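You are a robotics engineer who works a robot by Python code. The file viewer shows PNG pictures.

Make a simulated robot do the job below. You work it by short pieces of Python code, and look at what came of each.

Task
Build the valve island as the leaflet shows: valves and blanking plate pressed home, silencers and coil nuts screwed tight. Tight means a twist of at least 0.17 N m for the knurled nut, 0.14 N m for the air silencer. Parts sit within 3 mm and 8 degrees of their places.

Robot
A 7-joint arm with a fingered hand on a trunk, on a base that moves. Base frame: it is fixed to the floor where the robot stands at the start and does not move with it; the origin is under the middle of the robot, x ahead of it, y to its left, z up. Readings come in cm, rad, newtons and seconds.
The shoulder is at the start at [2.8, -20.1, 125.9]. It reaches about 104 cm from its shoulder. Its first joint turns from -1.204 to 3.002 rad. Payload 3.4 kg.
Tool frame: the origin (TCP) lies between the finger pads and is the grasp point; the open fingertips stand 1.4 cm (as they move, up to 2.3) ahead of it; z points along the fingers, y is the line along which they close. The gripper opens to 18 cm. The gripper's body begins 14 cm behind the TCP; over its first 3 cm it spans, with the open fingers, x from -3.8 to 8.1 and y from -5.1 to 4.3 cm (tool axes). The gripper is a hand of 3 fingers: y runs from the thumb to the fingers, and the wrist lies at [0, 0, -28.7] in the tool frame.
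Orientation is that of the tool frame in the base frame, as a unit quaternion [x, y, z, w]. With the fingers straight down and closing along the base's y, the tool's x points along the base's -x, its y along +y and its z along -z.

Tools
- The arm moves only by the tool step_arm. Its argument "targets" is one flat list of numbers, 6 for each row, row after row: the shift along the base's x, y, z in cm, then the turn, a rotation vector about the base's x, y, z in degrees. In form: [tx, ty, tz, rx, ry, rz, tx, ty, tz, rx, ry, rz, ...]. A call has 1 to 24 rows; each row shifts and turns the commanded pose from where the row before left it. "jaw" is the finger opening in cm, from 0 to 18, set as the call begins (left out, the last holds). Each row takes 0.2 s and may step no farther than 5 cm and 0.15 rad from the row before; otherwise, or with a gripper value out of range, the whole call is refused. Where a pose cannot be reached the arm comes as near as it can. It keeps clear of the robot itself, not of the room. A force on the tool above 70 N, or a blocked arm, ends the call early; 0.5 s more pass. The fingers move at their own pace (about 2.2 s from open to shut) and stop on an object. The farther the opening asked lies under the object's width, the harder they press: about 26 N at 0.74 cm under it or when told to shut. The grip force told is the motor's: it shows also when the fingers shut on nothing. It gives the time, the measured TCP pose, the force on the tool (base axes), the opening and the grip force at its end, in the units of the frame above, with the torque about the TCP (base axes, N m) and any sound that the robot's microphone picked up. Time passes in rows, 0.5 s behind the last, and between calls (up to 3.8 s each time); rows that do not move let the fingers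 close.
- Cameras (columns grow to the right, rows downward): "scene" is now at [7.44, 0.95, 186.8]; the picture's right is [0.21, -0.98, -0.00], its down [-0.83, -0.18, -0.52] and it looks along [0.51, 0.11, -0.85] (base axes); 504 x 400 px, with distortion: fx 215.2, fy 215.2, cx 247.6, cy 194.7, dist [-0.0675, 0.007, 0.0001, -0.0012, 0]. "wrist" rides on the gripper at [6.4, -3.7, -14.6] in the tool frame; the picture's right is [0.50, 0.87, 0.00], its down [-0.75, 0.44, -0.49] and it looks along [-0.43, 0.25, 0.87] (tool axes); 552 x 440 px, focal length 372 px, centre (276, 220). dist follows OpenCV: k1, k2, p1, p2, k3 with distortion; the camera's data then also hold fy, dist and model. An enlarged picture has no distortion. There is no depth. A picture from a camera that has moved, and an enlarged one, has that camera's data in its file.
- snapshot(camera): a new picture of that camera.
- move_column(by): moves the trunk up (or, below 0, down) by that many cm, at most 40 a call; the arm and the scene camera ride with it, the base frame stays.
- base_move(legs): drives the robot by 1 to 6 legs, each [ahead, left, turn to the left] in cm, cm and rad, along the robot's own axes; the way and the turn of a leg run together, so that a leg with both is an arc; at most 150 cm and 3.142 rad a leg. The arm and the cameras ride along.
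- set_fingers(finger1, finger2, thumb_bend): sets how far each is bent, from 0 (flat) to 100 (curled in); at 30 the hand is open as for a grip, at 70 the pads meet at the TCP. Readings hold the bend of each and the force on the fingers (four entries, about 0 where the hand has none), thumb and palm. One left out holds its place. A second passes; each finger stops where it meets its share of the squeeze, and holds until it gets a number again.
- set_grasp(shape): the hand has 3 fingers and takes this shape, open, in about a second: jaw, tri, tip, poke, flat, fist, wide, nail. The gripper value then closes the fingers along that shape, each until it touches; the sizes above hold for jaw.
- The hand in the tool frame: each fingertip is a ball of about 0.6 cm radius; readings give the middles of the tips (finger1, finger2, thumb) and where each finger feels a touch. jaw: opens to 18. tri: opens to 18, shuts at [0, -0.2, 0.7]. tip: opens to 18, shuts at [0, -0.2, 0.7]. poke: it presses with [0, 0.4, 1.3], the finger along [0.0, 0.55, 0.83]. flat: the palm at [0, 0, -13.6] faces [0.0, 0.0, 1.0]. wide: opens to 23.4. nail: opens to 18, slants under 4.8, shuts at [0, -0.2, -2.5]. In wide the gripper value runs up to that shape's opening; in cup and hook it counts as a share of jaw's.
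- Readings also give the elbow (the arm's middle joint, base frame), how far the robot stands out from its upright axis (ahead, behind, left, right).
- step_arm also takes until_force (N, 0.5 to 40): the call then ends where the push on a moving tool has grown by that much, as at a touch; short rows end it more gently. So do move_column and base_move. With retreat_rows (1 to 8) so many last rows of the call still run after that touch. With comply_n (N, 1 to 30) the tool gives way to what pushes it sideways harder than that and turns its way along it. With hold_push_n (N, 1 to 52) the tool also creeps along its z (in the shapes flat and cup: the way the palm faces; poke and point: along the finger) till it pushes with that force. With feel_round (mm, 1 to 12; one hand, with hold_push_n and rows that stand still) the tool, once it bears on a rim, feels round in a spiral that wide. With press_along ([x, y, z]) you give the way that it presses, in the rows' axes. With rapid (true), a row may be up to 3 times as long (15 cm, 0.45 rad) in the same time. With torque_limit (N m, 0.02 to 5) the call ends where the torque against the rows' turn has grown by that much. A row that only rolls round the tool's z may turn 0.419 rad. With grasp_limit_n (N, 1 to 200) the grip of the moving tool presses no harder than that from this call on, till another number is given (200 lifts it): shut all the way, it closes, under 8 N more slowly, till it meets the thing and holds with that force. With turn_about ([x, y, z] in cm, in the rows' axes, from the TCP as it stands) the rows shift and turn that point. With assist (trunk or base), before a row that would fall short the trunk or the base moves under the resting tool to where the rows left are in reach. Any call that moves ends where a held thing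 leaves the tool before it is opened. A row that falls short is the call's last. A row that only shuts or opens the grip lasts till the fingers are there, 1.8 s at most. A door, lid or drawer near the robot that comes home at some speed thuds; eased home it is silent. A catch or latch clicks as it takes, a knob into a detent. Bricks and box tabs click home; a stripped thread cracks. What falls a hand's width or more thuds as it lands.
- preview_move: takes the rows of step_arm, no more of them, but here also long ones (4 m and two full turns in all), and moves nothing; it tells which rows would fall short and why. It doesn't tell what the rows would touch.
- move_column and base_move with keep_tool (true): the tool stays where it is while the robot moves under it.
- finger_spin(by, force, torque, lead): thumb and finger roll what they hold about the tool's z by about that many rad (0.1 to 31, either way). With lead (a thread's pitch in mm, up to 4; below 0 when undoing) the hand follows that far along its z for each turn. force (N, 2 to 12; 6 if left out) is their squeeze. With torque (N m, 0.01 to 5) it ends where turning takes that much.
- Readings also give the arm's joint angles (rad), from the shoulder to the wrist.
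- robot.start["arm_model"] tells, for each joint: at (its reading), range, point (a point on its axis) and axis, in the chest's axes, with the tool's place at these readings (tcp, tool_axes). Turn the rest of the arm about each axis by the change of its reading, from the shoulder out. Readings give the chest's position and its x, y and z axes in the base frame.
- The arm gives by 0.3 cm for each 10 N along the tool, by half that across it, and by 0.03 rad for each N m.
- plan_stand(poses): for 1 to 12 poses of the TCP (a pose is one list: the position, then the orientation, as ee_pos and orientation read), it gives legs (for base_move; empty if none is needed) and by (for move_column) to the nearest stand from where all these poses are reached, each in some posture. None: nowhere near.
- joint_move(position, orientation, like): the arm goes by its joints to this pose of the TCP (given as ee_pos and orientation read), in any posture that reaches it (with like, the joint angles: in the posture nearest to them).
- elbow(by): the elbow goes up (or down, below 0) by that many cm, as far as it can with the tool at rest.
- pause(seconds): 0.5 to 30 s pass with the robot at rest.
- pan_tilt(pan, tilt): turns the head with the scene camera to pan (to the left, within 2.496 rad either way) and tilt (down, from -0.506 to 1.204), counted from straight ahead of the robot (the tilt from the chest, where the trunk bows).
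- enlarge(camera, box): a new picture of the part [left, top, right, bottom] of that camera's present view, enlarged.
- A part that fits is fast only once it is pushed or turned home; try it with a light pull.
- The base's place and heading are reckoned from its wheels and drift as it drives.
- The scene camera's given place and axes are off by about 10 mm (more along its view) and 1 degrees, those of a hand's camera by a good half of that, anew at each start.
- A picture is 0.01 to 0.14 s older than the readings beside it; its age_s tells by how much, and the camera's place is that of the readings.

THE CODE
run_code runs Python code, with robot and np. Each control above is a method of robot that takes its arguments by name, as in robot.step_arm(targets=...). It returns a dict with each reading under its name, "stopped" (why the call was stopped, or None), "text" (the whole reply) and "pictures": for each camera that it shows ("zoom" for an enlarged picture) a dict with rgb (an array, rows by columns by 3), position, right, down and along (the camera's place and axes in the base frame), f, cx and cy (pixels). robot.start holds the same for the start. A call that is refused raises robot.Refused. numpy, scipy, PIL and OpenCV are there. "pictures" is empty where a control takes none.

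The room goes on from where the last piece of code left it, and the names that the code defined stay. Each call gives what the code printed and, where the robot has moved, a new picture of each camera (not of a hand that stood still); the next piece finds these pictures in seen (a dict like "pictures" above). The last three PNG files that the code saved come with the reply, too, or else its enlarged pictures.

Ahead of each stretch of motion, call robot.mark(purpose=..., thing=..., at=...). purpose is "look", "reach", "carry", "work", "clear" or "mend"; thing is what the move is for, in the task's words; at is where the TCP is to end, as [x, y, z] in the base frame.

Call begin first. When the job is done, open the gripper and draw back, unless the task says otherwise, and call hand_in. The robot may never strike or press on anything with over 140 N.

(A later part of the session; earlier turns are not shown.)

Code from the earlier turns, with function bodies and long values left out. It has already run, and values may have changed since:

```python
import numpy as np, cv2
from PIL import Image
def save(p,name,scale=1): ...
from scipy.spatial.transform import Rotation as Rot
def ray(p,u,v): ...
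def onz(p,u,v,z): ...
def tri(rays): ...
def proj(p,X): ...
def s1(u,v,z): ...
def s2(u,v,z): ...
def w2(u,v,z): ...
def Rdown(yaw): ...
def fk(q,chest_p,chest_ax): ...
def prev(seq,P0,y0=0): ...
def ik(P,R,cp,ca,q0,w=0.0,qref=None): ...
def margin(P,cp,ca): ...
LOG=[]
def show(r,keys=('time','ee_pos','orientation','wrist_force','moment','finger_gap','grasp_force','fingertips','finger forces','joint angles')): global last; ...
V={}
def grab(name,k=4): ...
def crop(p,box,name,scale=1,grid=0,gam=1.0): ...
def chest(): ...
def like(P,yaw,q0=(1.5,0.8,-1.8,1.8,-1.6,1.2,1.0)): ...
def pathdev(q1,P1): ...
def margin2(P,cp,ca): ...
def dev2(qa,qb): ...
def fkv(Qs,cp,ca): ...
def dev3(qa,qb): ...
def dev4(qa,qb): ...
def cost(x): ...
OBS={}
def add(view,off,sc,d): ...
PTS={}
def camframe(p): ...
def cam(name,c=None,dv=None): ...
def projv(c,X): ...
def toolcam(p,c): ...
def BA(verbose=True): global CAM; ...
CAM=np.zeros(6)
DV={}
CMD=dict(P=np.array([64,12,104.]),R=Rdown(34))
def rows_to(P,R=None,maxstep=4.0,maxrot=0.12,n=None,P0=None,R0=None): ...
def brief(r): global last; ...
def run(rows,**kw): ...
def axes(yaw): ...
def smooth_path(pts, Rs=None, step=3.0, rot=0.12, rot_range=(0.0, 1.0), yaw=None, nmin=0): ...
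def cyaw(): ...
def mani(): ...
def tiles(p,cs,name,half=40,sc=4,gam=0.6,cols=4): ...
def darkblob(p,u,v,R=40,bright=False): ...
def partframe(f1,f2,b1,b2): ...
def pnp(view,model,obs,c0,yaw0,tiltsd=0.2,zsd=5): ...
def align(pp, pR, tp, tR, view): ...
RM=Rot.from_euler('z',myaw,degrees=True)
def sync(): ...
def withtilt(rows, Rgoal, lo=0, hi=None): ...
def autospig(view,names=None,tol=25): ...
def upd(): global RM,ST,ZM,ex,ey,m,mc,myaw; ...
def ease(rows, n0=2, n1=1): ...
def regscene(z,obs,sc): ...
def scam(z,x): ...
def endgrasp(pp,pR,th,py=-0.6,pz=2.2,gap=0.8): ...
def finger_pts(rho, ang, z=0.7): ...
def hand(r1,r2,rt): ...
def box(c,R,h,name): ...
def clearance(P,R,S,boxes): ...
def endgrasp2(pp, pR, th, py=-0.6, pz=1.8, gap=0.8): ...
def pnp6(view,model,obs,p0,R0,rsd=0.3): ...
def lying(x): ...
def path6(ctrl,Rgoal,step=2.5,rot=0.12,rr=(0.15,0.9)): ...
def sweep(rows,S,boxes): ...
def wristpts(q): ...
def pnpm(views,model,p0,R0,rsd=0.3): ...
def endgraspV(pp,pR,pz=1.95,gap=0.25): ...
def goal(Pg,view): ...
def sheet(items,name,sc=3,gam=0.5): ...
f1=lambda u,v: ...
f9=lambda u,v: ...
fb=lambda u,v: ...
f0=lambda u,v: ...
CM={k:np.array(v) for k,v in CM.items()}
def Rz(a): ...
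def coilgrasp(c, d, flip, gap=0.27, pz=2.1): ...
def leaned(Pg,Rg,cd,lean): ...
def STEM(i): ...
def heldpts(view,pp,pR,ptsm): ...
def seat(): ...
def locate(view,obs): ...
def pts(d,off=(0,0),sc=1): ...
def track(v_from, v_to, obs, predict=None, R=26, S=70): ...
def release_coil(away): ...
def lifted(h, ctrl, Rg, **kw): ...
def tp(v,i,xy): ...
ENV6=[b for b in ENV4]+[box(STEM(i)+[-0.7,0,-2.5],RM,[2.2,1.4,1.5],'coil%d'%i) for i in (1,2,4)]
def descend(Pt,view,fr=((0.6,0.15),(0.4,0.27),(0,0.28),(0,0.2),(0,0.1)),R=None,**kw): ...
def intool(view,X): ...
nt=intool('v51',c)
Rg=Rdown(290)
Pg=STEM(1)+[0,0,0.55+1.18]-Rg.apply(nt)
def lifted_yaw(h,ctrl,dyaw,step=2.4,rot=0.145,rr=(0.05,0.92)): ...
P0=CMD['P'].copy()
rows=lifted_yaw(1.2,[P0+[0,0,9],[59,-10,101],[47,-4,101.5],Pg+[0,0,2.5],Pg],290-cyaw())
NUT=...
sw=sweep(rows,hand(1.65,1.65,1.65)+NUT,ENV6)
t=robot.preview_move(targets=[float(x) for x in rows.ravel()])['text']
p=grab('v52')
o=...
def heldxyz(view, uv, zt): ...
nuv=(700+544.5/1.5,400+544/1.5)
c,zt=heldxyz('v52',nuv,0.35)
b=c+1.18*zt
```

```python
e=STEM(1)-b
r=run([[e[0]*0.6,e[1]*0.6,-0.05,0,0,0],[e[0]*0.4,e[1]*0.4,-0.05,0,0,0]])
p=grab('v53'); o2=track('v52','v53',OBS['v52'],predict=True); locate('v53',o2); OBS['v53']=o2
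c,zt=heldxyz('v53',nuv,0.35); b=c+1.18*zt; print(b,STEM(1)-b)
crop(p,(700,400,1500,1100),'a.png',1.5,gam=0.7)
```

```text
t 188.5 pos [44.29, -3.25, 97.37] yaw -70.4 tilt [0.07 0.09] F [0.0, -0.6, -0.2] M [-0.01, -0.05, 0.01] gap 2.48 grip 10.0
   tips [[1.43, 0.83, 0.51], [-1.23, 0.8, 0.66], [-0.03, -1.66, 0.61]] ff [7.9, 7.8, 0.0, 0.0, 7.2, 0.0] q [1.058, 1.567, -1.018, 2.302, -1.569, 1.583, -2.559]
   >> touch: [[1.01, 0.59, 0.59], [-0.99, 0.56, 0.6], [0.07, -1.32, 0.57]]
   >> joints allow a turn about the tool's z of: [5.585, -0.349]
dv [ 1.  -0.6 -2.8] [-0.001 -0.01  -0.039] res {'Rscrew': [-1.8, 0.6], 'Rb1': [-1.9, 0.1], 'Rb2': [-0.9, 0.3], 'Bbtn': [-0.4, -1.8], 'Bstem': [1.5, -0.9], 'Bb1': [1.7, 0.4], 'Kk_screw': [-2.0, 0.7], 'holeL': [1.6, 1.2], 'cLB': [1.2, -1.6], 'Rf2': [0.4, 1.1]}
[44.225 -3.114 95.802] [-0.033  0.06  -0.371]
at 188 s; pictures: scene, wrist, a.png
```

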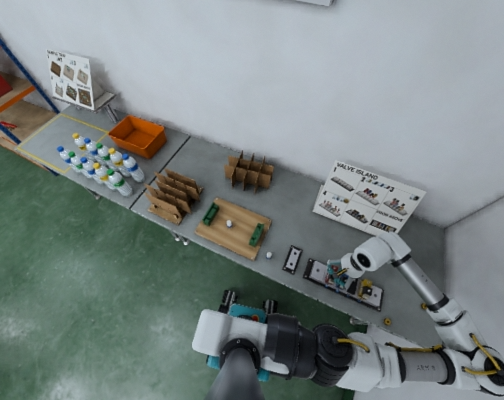

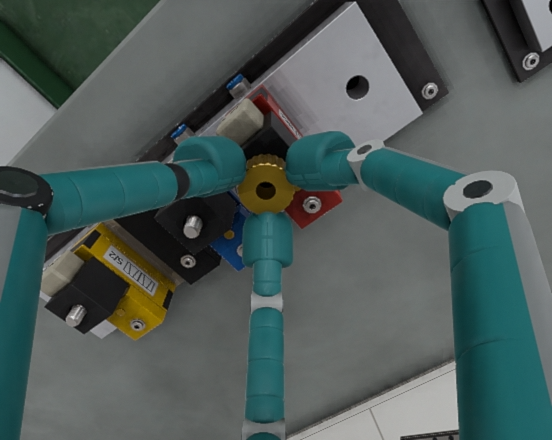

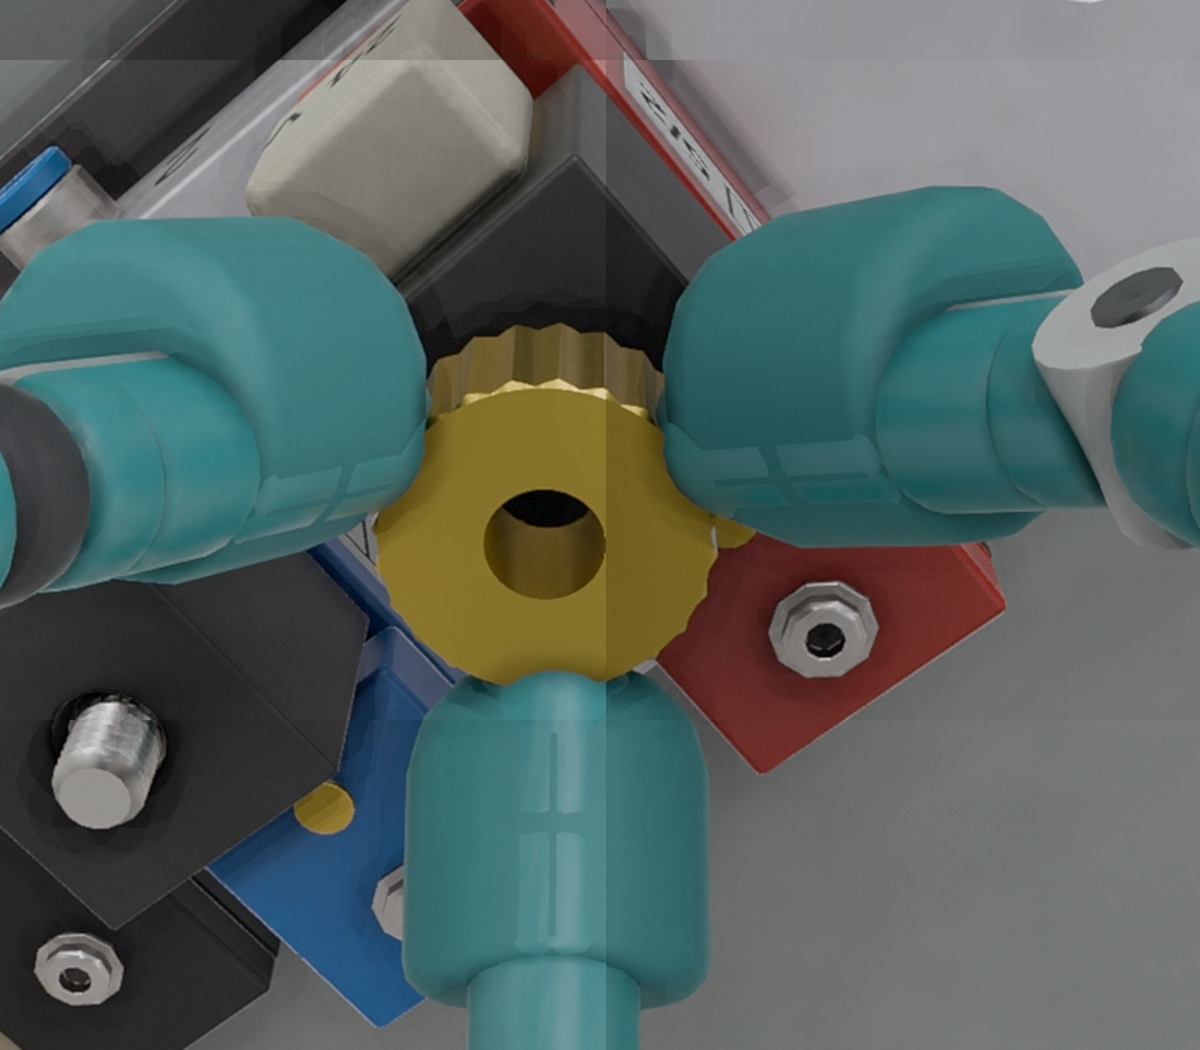

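```python
e=STEM(1)-b
rows=[[0,0,-0.15,0,0,0] for _ in range(10)]; rows[0][0]=e[0]; rows[0][1]=e[1]*0.8
r=run(rows,until_force=3)
p=grab('v54'); o2=track('v53','v54',OBS['v53'],predict=True); locate('v54',o2); OBS['v54']=o2
c,zt=heldxyz('v54',nuv,0.35); b=c+1.18*zt; print(b,STEM(1)-b)
crop(p,(700,400,1500,1100),'a.png',1.5,gam=0.7)
```

```text
t 190.1 pos [44.07, -2.99, 96.91] yaw -70.4 tilt [0.13 0.19] F [0.1, -0.7, -0.5] M [-0.01, 0.01, 0.02] gap 2.52 grip 9.5
   tips [[1.23, 0.82, 0.59], [-1.42, 0.69, 0.65], [-0.03, -1.66, 0.61]] ff [7.8, 8.2, 0.0, 0.1, 7.2, 0.0] q [1.052, 1.566, -1.019, 2.307, -1.574, 1.576, -2.553]
   >> touch: [[0.95, 0.53, 0.63], [-1.01, 0.53, 0.64], [0.0, -1.34, 0.57]]
   >> joints allow a turn about the tool's z of: [5.585, -0.349]
   >> stopped in row 6: the force on the tool changed by as much as was asked; the commanded pose now lies on the row's line, as far along as the tool got
   stopped: stopped in row 6: the force on the tool changed by as much as was asked; the commanded pose now lies on the row's line, as far along as the tool got
dv [ 1.2 -0.8 -3.7] [-0.039 -0.086 -0.044] res {'Rscrew': [-2.2, 0.3], 'Rb1': [-2.3, -0.4], 'Rb2': [-1.1, 0.2], 'Bbtn': [-0.9, -2.2], 'Bstem': [1.4, -1.1], 'Bb1': [1.8, 0.3], 'Kk_screw': [-2.4, 1.2], 'holeL': [2.2, 1.8], 'cLB': [1.8, -2.3], 'Rf2': [0.7, 2.2]}
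[44.112 -3.042 95.336] [ 0.08  -0.013  0.095]
at 190 s; pictures: scene, wrist, a.png
```

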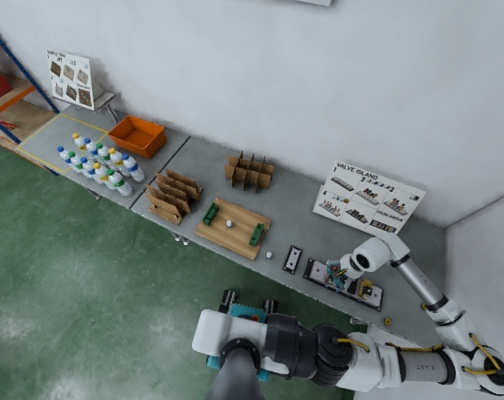

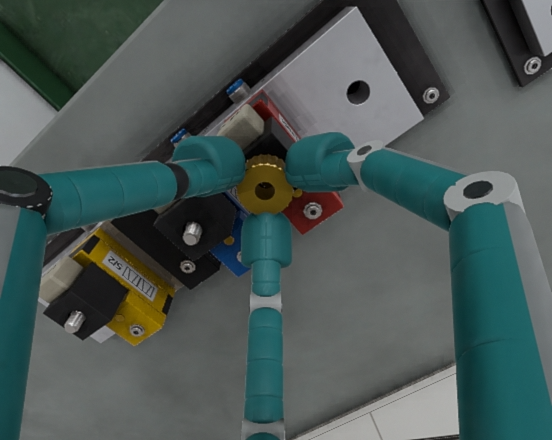

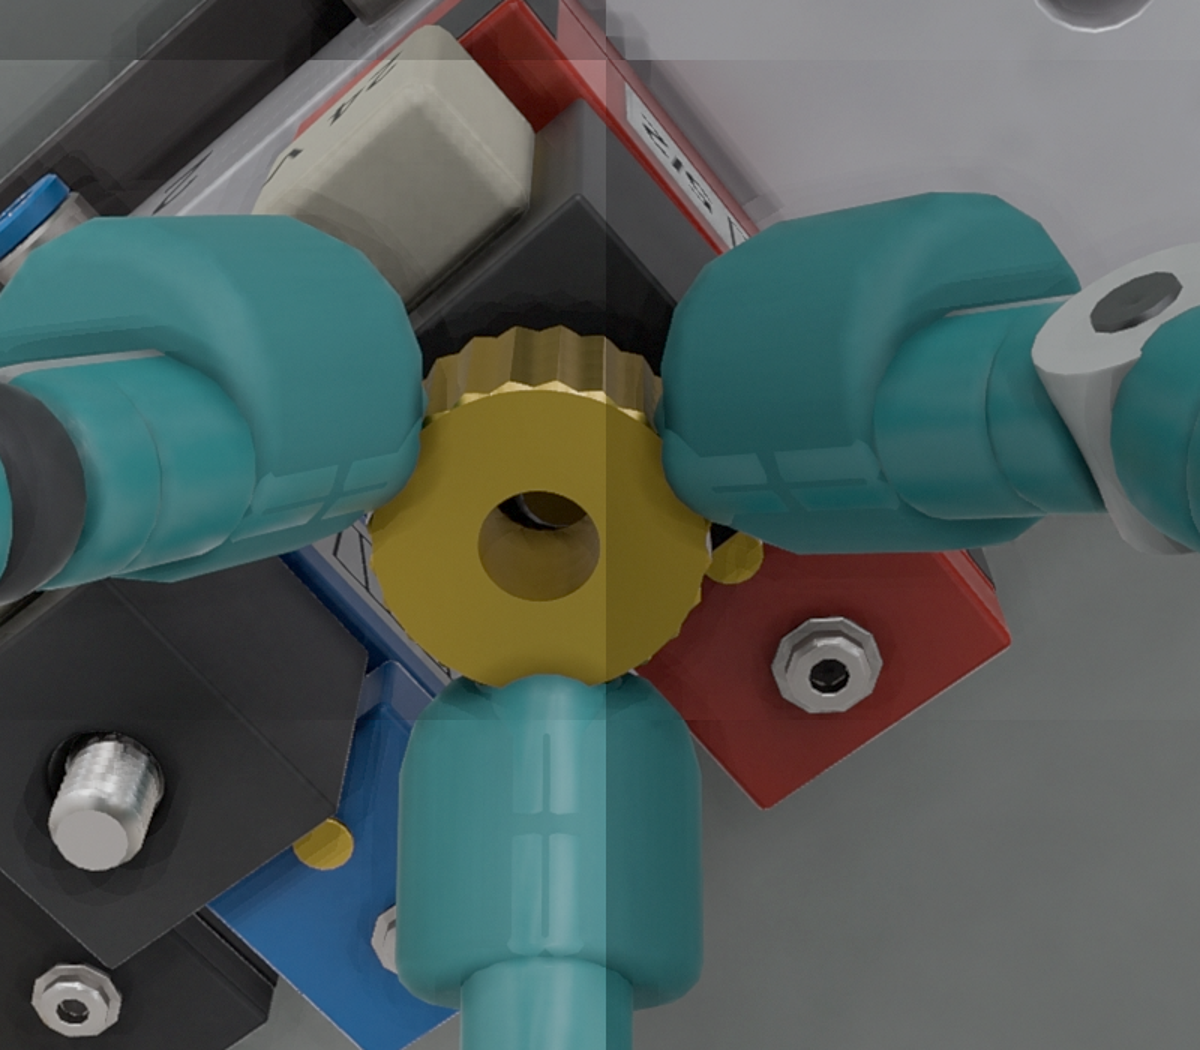

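```python
robot.mark(purpose='work',thing='knurled nut',at=[44.2,-3.0,96.6])
r=run([[0]*6]*3,hold_push_n=5,feel_round=2,press_along=[0,0,-1])
p=grab('v55'); o2=track('v54','v55',OBS['v54'],predict=True); locate('v55',o2); OBS['v55']=o2
c,zt=heldxyz('v55',nuv,0.35); b=c+1.18*zt; print(b,STEM(1)-b)
crop(p,(850,550,1300,950),'a.png',2.6,gam=0.6)
```

```text
t 206.9 pos [44.33, -2.88, 96.52] yaw -69.9 tilt [-0.32 -0.06] F [-0.7, -1.3, 6.4] M [-0.04, 0.01, 0.0] gap 2.6 grip 10.4
   tips [[1.35, 0.68, 0.55], [-1.32, 0.71, 0.57], [-0.03, -1.66, 0.61]] ff [8.5, 9.1, 0.0, 0.0, 9.0, 0.0] q [1.019, 1.552, -1.002, 2.293, -1.587, 1.578, -2.562]
   >> mean force: [0.03, -0.29, 2.32]
   >> touch: [[1.04, 0.53, 0.59], [-0.98, 0.46, 0.52], [0.02, -1.37, 0.62]]
   >> joints allow a turn about the tool's z of: [5.585, -0.349]
   >> the tool went since the first touch: [0.21, 0.02, -0.46]
   stopped: None
dv [ 1.7 -0.9 -2.4] [ 0.062  0.019 -0.096] res {'Rscrew': [-2.1, 0.5], 'Rb1': [-2.5, -0.6], 'Rb2': [-0.7, 0.6], 'Bbtn': [-0.4, -2.1], 'Bstem': [2.1, -1.2], 'Bb1': [2.0, 0.3], 'Kk_screw': [-2.0, 1.0], 'holeL': [1.4, 1.8], 'cLB': [2.0, -2.1], 'Rf2': [0.3, 1.8]}
[44.268 -2.938 94.894] [-0.077 -0.117  0.537]
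at 207 s; pictures: scene, wrist, a.png
```

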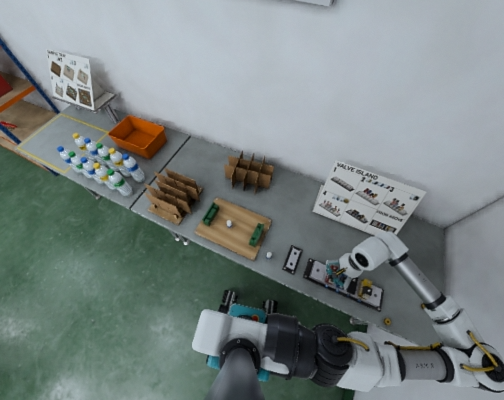

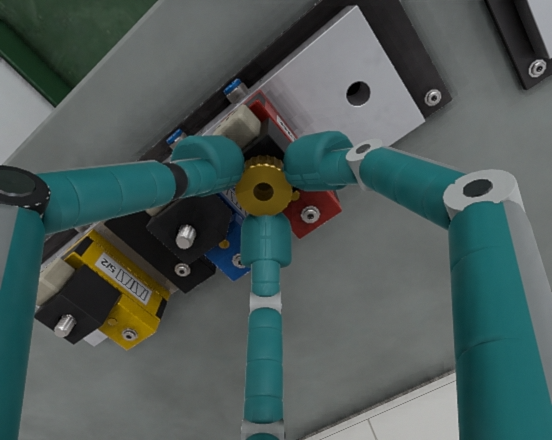

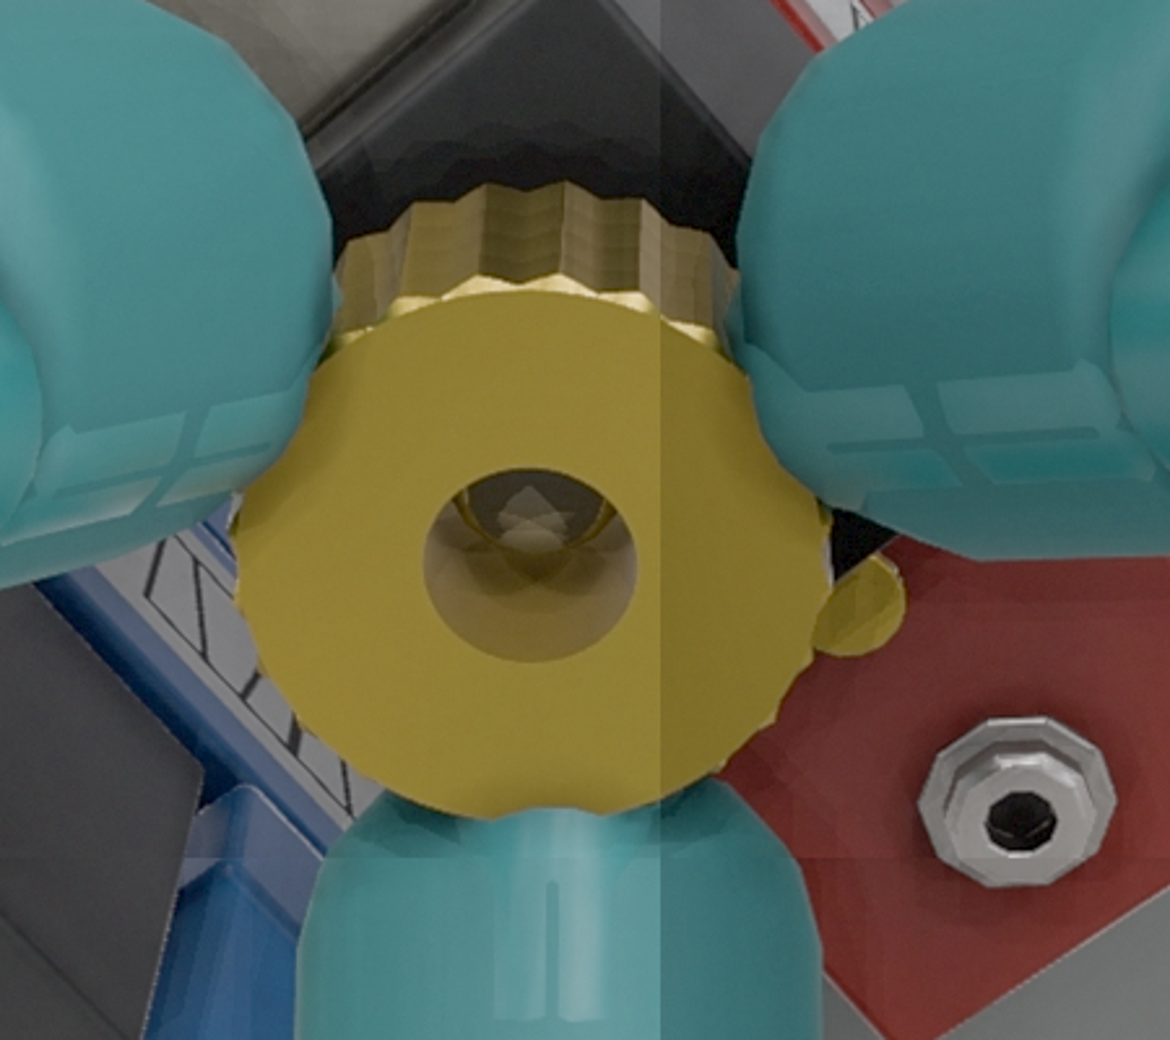

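```python
nuv2=(850+530/2.6,550+565/2.6)
c,zt=heldxyz('v55',nuv2,0.3); print(c,intool('v55',c)); off=(c-V['v55']['P']-DV['v55'][3:]); print(off)
sync()
def roll(total,step=0.3):
    n=int(np.ceil(abs(total)/step)); z=CMD['R'].apply([0,0,1.])
    rows=np.tile(np.r_[0,0,0,np.degrees(total/n)*np.array([0,0,-1.])],(n,1))
    return rows
rows=roll(5.2,0.3)
try:
    r=run(rows,hold_push_n=4,press_along=[0,0,-1],torque_limit=0.12,turn_about=[float(off[0]*0.6),float(off[1]*0.6),0])
except robot.Refused as ex_:
    print('refused',ex_)
sync()
p=grab('v56'); crop(p,(850,550,1300,950),'a.png',2.6,gam=0.6)
```

```text
[44.235 -3.033 96.124] [-0.108 -0.205  0.3  ]
[-0.157 -0.172 -0.299]
t 211.2 pos [44.18, -2.85, 96.41] yaw -7.7 tilt [ 0.43 -0.37] F [0.4, -0.2, 3.2] M [-0.02, -0.01, 0.03] gap 2.66 grip 10.3
   tips [[1.4, 0.69, 0.58], [-1.32, 0.69, 0.58], [-0.03, -1.66, 0.61]] ff [8.1, 8.4, 0.0, 0.1, 8.8, 0.1] q [0.881, 1.552, -0.862, 2.309, -1.599, 1.576, 2.648]
   >> touch: [[0.93, 0.54, 0.64], [-1.0, 0.5, 0.64], [-0.01, -1.41, 0.6]]
   >> joints allow a turn about the tool's z of: [0.349, -5.585]
   stopped: None
at 211 s; pictures: scene, wrist, a.png
```

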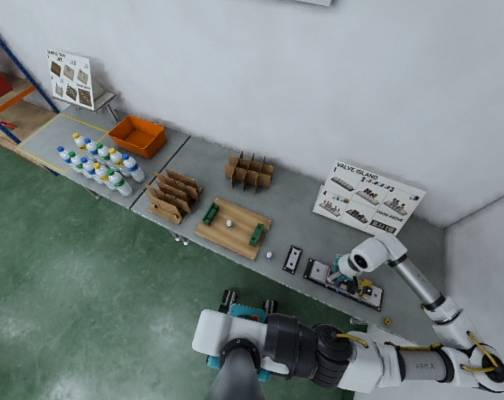

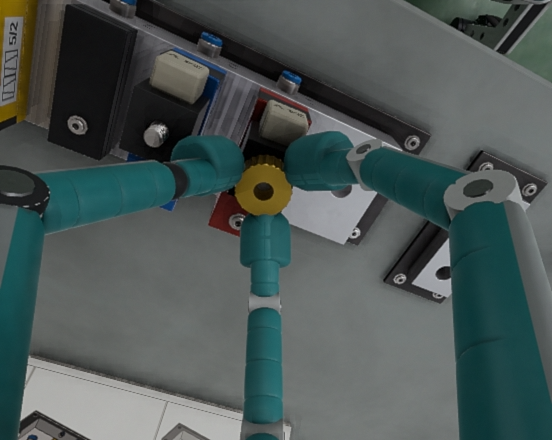

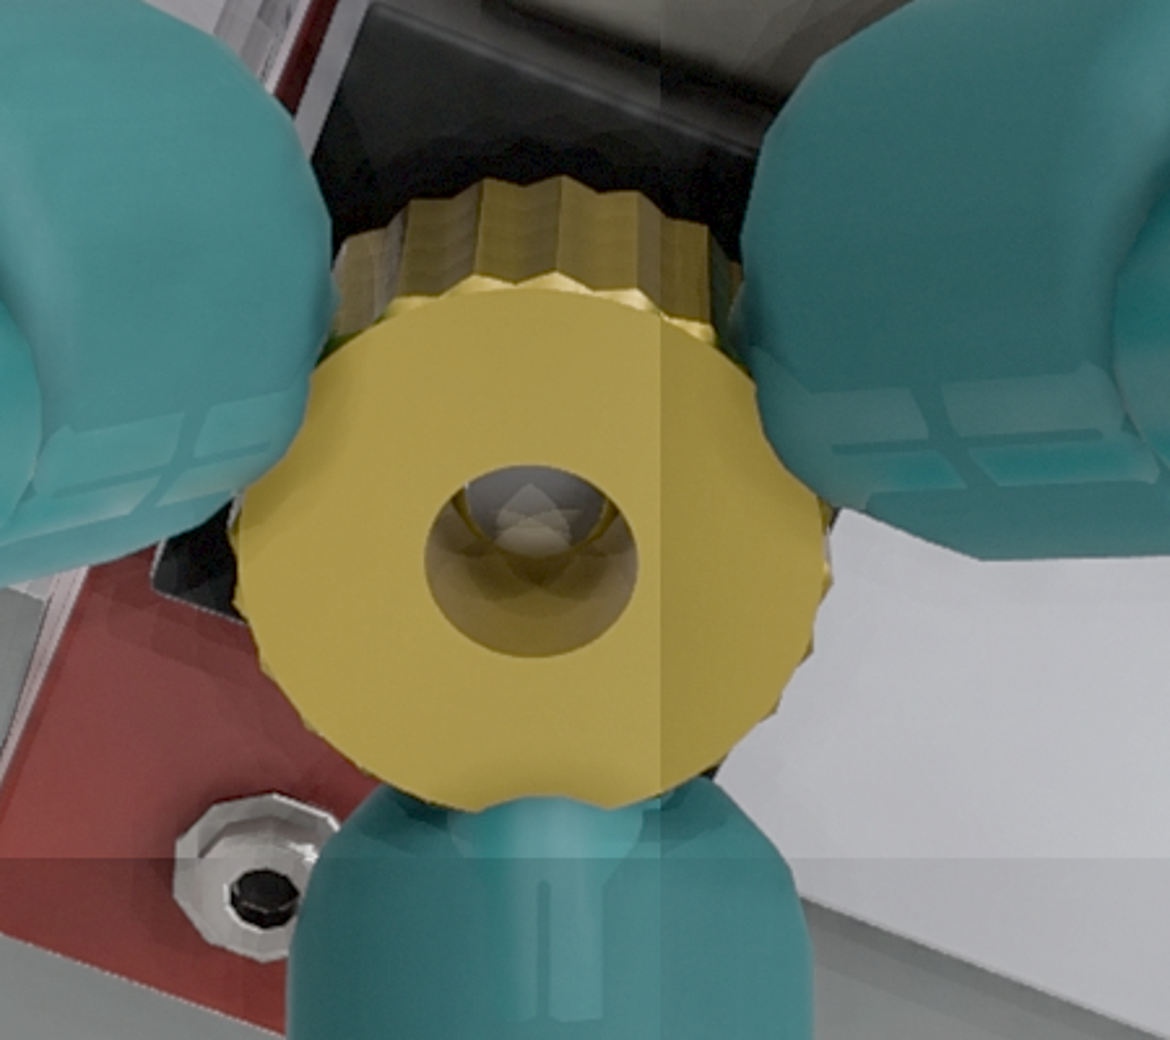

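```python
r=robot.finger_spin(by=31,force=8,torque=0.24,lead=1.25); brief(r); sync()
p=grab('v57'); crop(p,(700,400,1500,1100),'a.png',1.5,gam=0.7)
```

```text
t 271.0 pos [44.26, -3.03, 95.98] yaw -7.3 tilt [ 0.09 -0.46] F [-0.1, -0.9, 0.2] M [0.02, -0.04, -0.02] gap 3.64 grip 0.2
   tips [[2.1, 1.19, 0.7], [-2.1, 1.22, 0.64], [-0.06, -2.55, 0.85]] ff [0.0, 0.0, 0.0, 0.0, 0.1, 0.0] q [0.475, 1.543, -0.463, 2.304, -1.609, 1.583, 2.635]
   >> mean force: [-0.07, -0.25, 0.44]
   >> fingers rolled: 15.708
   >> strokes: 6
at 271 s; pictures: scene, wrist, a.png
```

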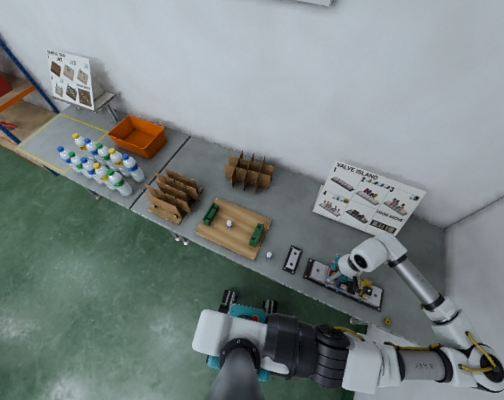

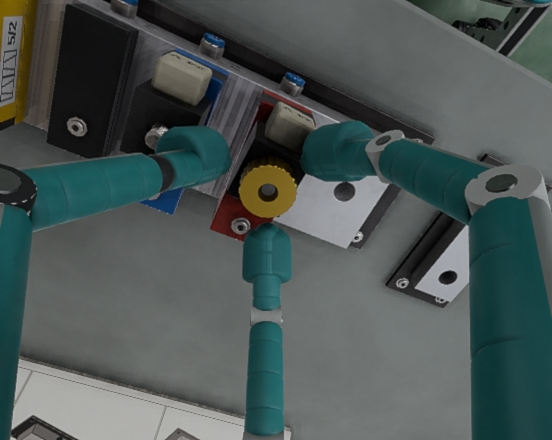

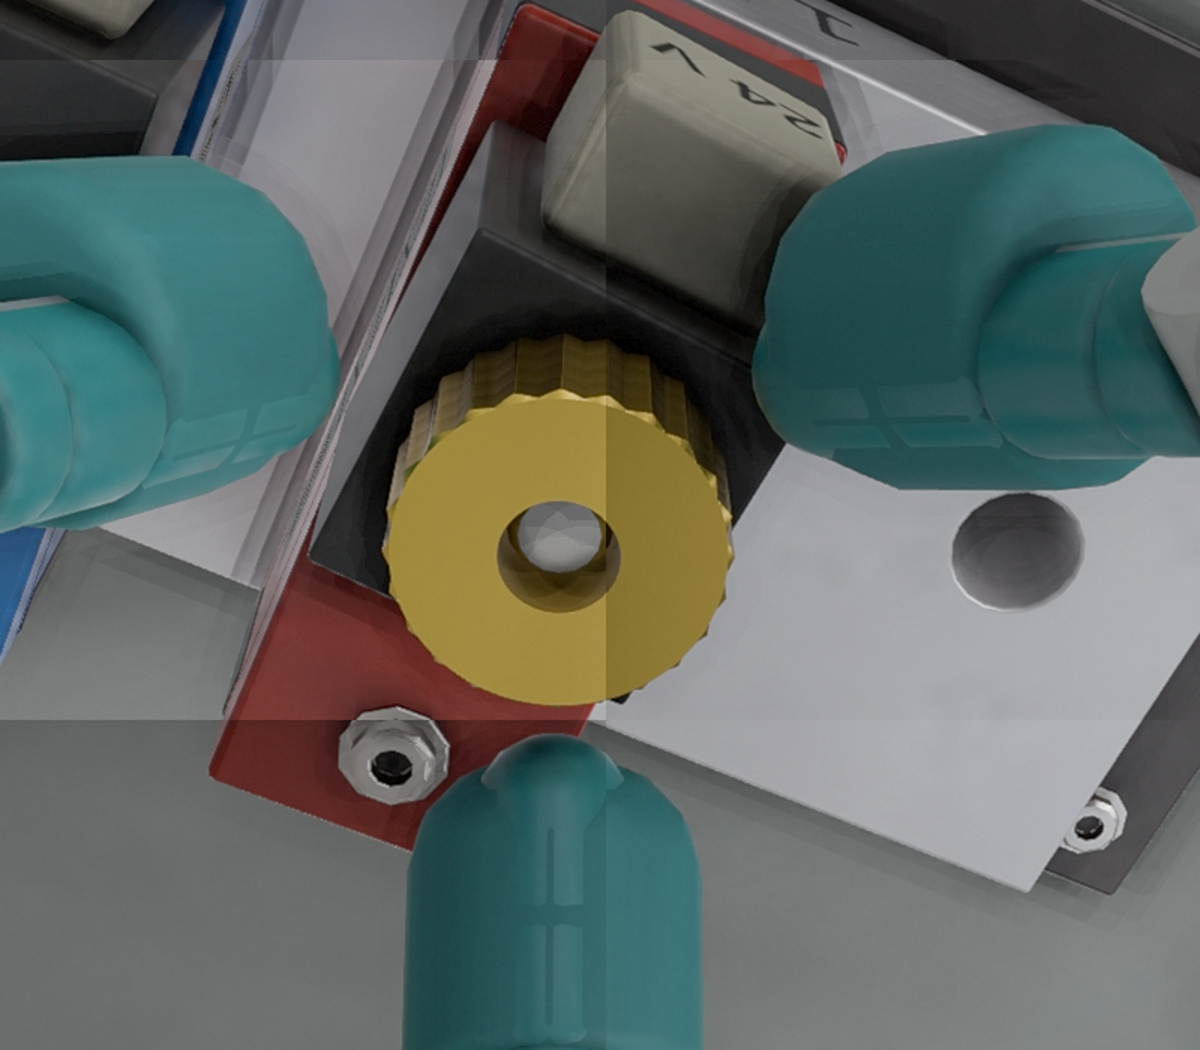

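```python
print(last['elbow'],last['stands out'])
def turnrows(total,step,lead=0.125):
    n=int(np.ceil(abs(total)/step)); a=total/n
    return np.tile(np.r_[0,0,-lead*a/(2*np.pi) if total>0 else 0,0,0,-np.degrees(a)],(n,1))
def rewind(total,jaw=3.6,opened=False):
    rows=turnrows(-total,0.41)
    if not opened: rows=np.vstack([np.zeros((1,6)),rows])
    return run(rows,jaw=jaw)
def stroke(total,grip=10,tl=0.09,step=0.35,jaw=1.6,lead=0.125):
    rows=np.vstack([np.zeros((1,6)),turnrows(total,step,lead)])
    return run(rows,jaw=jaw,grasp_limit_n=grip,torque_limit=tl)
r=rewind(5.25,opened=True)
r=stroke(5.25)
sync(); print(last['elbow'])
p=grab('v58'); crop(p,(700,400,1500,1100),'a.png',1.5,gam=0.7)
```

```text
[25.59, -32.86, 125.05] [39.7, 27.2, 26.7, 66.6]
t 274.3 pos [44.35, -2.96, 96.14] yaw -66.3 tilt [-0.28 -0.23] F [0.2, -0.2, 0.3] M [-0.02, -0.01, 0.04] gap 3.62 grip 0.0
   tips [[2.1, 1.19, 0.7], [-2.1, 1.22, 0.64], [-0.06, -2.55, 0.85]] ff [0.1, 0.1, 0.0, 0.0, 0.0, 0.1] q [0.45, 1.538, -0.435, 2.297, -1.606, 1.592, -2.621]
   >> joints allow a turn about the tool's z of: [5.585, -0.349]
t 276.9 pos [44.7, -2.91, 96.02] yaw -107.2 tilt [-0.16  0.02] F [4.5, 2.8, 0.9] M [0.02, -0.04, 0.1] gap 2.28 grip 9.8
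   tips [[0.79, 0.65, 0.43], [-0.82, 1.4, 0.56], [-0.05, -1.91, 0.7]] ff [3.8, 13.0, 0.1, 0.1, 12.9, 0.0] q [0.445, 1.534, -0.429, 2.29, -1.606, 1.587, -1.915]
   >> touch: [[0.5, 0.37, 0.45], [-0.91, 1.1, 1.33], [0.05, -1.73, 0.92]]
   >> joints allow a turn about the tool's z of: [4.887, -1.047]
   >> stopped in row 4: the torque grew by the amount asked; the commanded pose is now the measured one
   stopped: stopped in row 4: the torque grew by the amount asked; the commanded pose is now the measured one
[25.79, -33.02, 124.33]
at 277 s; pictures: scene, wrist, a.png
```

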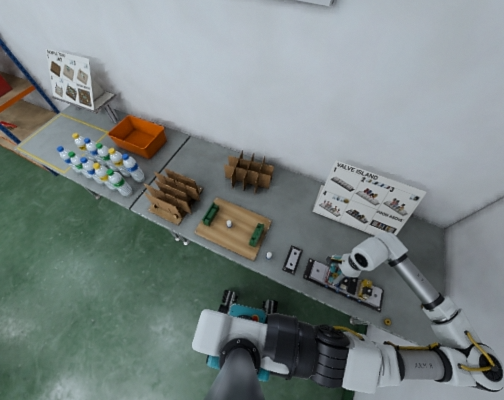

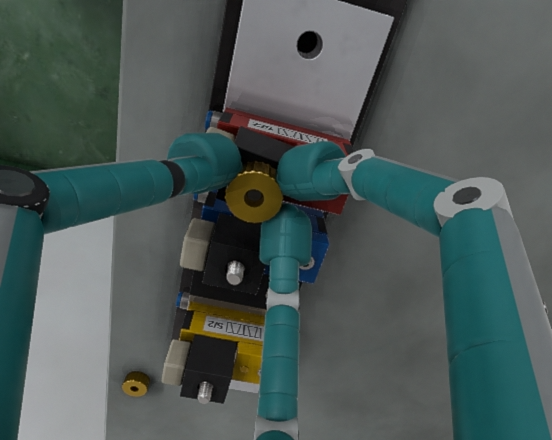

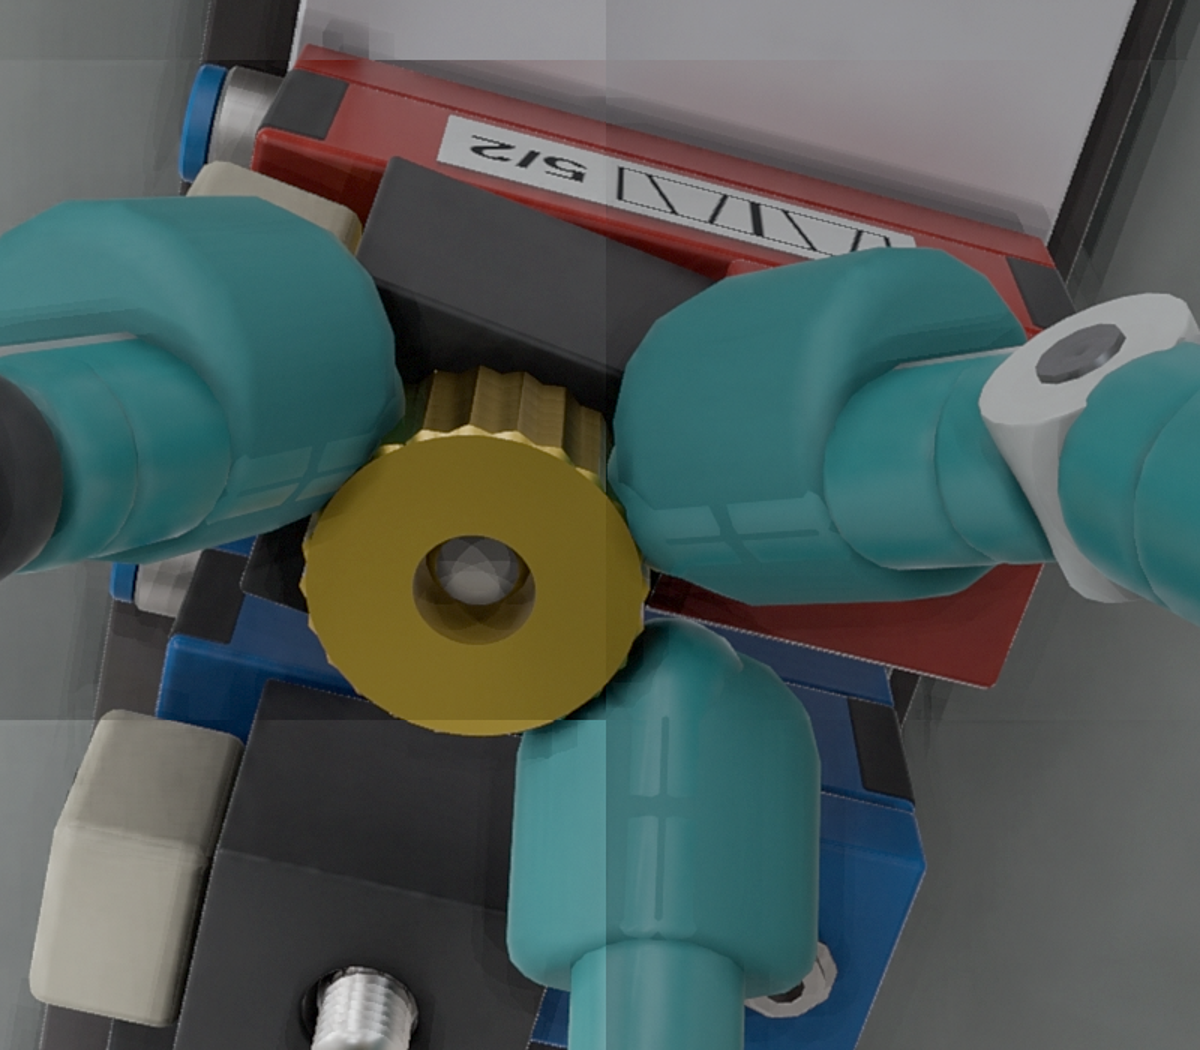

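```python
o=pts({'Rscrew':(391,765),'Rb1':(208,776),'holeL':(1017,551),'cLB':(1030,891),'Rf1':(520,7)},(700,400),1.5)
locate('v57',o)
cc=cam('v57')
for nm,uv in {'f1':(483,229),'b1':(309,559),'b2':(622,706)}.items():
    print(nm,[np.round(RM.inv().apply(onz(cc,700+uv[0]/1.5,400+uv[1]/1.5,z)-STEM(1))[:2],2) for z in (94.4,94.6)])
print('0f1',RM.inv().apply(onz(cc,700+495/1.5,400+121/1.5,91.46)-STEM(1)))
cp1,cR1=pnp6('v57',CM,pts({'f1':(483,229),'b1':(309,559),'b2':(622,706),'0f1':(495,121)},(700,400),1.5),STEM(1)-[0,0,3.97],RM,rsd=0.05)
print('stem',onz(cc,700+560/1.5,400+537/1.5,95.43),STEM(1))
print([ (z,np.round(onz(cc,700+559/1.5,400+556.5/1.5,z),2)) for z in (95.6,95.7,95.8)])
o=pts({'Rb1':(993,686),'Rf2':(257,133),'Bb2':(927,865),'Bf2':(166,640),'R0f2':(307,45),'R0b2':(1045,238)},(700,400),1.5)
locate('v58',o); cc=cam('v58')
print('0f2',RM.inv().apply(onz(cc,700+395/1.5,400+156/1.5,91.46)-STEM(1)),'0side',RM.inv().apply(onz(cc,700+700/1.5,400+268/1.5,91.46)-STEM(1)))
print('f1',RM.inv().apply(onz(cc,700+243/1.5,400+591/1.5,94.41)-STEM(1)),'edge',RM.inv().apply(onz(cc,700+365/1.5,400+274/1.5,94.41)-STEM(1)),RM.inv().apply(onz(cc,700+615/1.5,400+374/1.5,94.41)-STEM(1)))
crop(V['v58'],(820,480,1320,980),'a.png',2.4,gam=0.45)
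z=robot.enlarge(camera='scene',box=[305,245,375,300])['pictures']['zoom']; Image.fromarray(z['rgb']).resize((1008,800),Image.BICUBIC).save('b.png')
```

```text
dv [ 1.6 -0.6 -2.2] [-0.091 -0.079  0.041] res {'Rscrew': [-0.2, 0.3], 'Rb1': [-0.8, -1.5], 'holeL': [-0.4, 1.8], 'cLB': [0.9, 0.5], 'Rf1': [0.3, -1.1]}
f1 [array([-1.55, -1.26]), array([-1.62, -1.27])]
b1 [array([ 1.45, -1.49]), array([ 1.35, -1.5 ])]
b2 [array([1.64, 1.29]), array([1.54, 1.24])]
0f1 [-1.533 -1.316 -3.971]
pose [44.181 -3.122 91.656] rot from guess [-0.935 -0.643 -4.305] res [-0.2 -0.2  0.2  0.5 -0.2 -0.3  0.2 -0. ] sd [0.033 0.022 0.071] [0.456 0.466 0.32 ]
stem [44.207 -2.997 95.43 ] [44.192 -3.054 95.431]
[(95.6, array([44.28, -2.97, 95.6 ])), (95.7, array([44.23, -2.99, 95.7 ])), (95.8, array([44.19, -3.  , 95.8 ]))]
dv [-2.2  2.3 -0.1] [-0.07   0.021 -0.048] res {'Rb1': [2.7, -1.1], 'Rf2': [2.1, -3.2], 'Bb2': [-1.3, 1.5], 'Bf2': [1.1, 0.7], 'R0f2': [-2.2, 1.7], 'R0b2': [-3.3, 0.5]}
0f2 [-1.353  1.544 -3.971] 0side [ 1.385  1.255 -3.971]
f1 [-1.716 -1.24  -1.021] edge [-1.298  1.518 -1.021] [ 0.649  1.233 -1.021]
at 277 s; pictures: a.png, b.png
```

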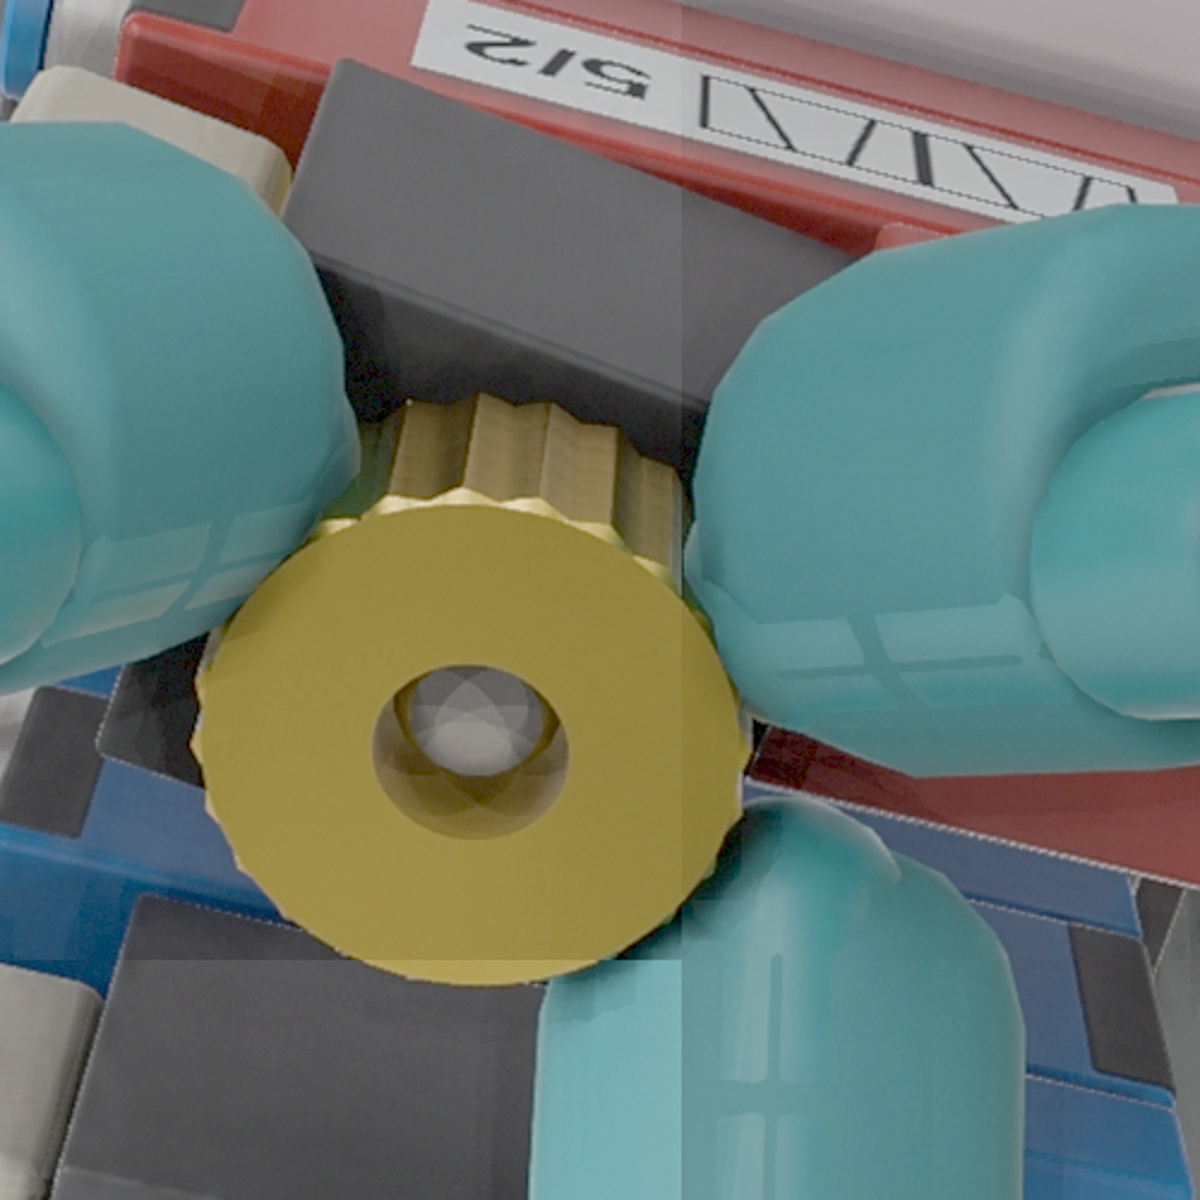

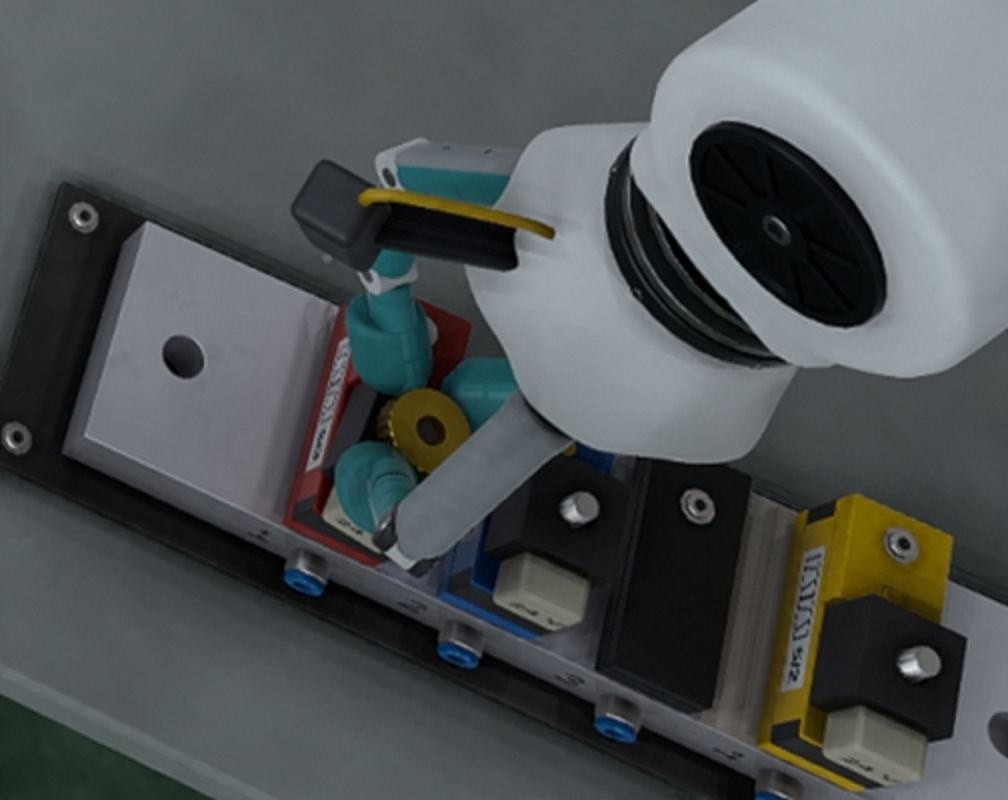

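```python
def unwrap(view,cuv,z,r0=1.1,r1=1.35):
    cc=cam(view); c=onz(cc,*cuv,z); g=cv2.cvtColor(V[view]['rgb'],cv2.COLOR_RGB2BGR)
    th=np.radians(np.arange(0,360,0.25)); rr=np.linspace(r0,r1,80)
    X=c+np.stack([np.outer(rr,np.cos(th)),np.outer(rr,np.sin(th)),np.zeros((80,len(th)))],-1)
    uv=projv(cc,X.reshape(-1,3)).reshape(80,-1,2).astype(np.float32)
    return (255*(cv2.remap(V[view]['rgb'],uv[...,0],uv[...,1],cv2.INTER_CUBIC)/255.)**0.6).astype(np.uint8)
A=unwrap('v57',(700+559/1.5,400+556.5/1.5),95.76); B=unwrap('v58',(820+471/2.4,480+752/2.4),95.76)
Image.fromarray(np.vstack([A,B,A,B])).save('a.png')
for v in ('v58','v56','v55'):
    Rt=Rot.from_quat(V[v]['Q']); print(v,np.round((projv(cam(v,CAM,np.zeros(6)),V[v]['P']+Rt.apply(V[v]['tips']))-[820,480])*2.4))
for l in LOG[-3:]: print(l['bend'] if 'bend' in l else None,l.get('touch'))
z=robot.enlarge(camera='scene',box=[322,262,350,284])['pictures']['zoom']; Image.fromarray((255*(z['rgb']/255.)**0.6).astype(np.uint8)).resize((1008,800),Image.BICUBIC).save('b.png')
```

```text
v58 [[803. 628.]
 [764. 959.]
 [209. 489.]]
v56 [[918. 486.]
 [614. 952.]
 [294. 497.]]
v55 [[899. 496.]
 [608. 953.]
 [284. 496.]]
[62.0, 62.0, 62.0] None
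[62.0, 62.0, 62.0] None
[69.0, 67.0, 64.0] [[0.5, 0.37, 0.45], [-0.91, 1.1, 1.33], [0.05, -1.73, 0.92]]
at 277 s; pictures: a.png, b.png
```

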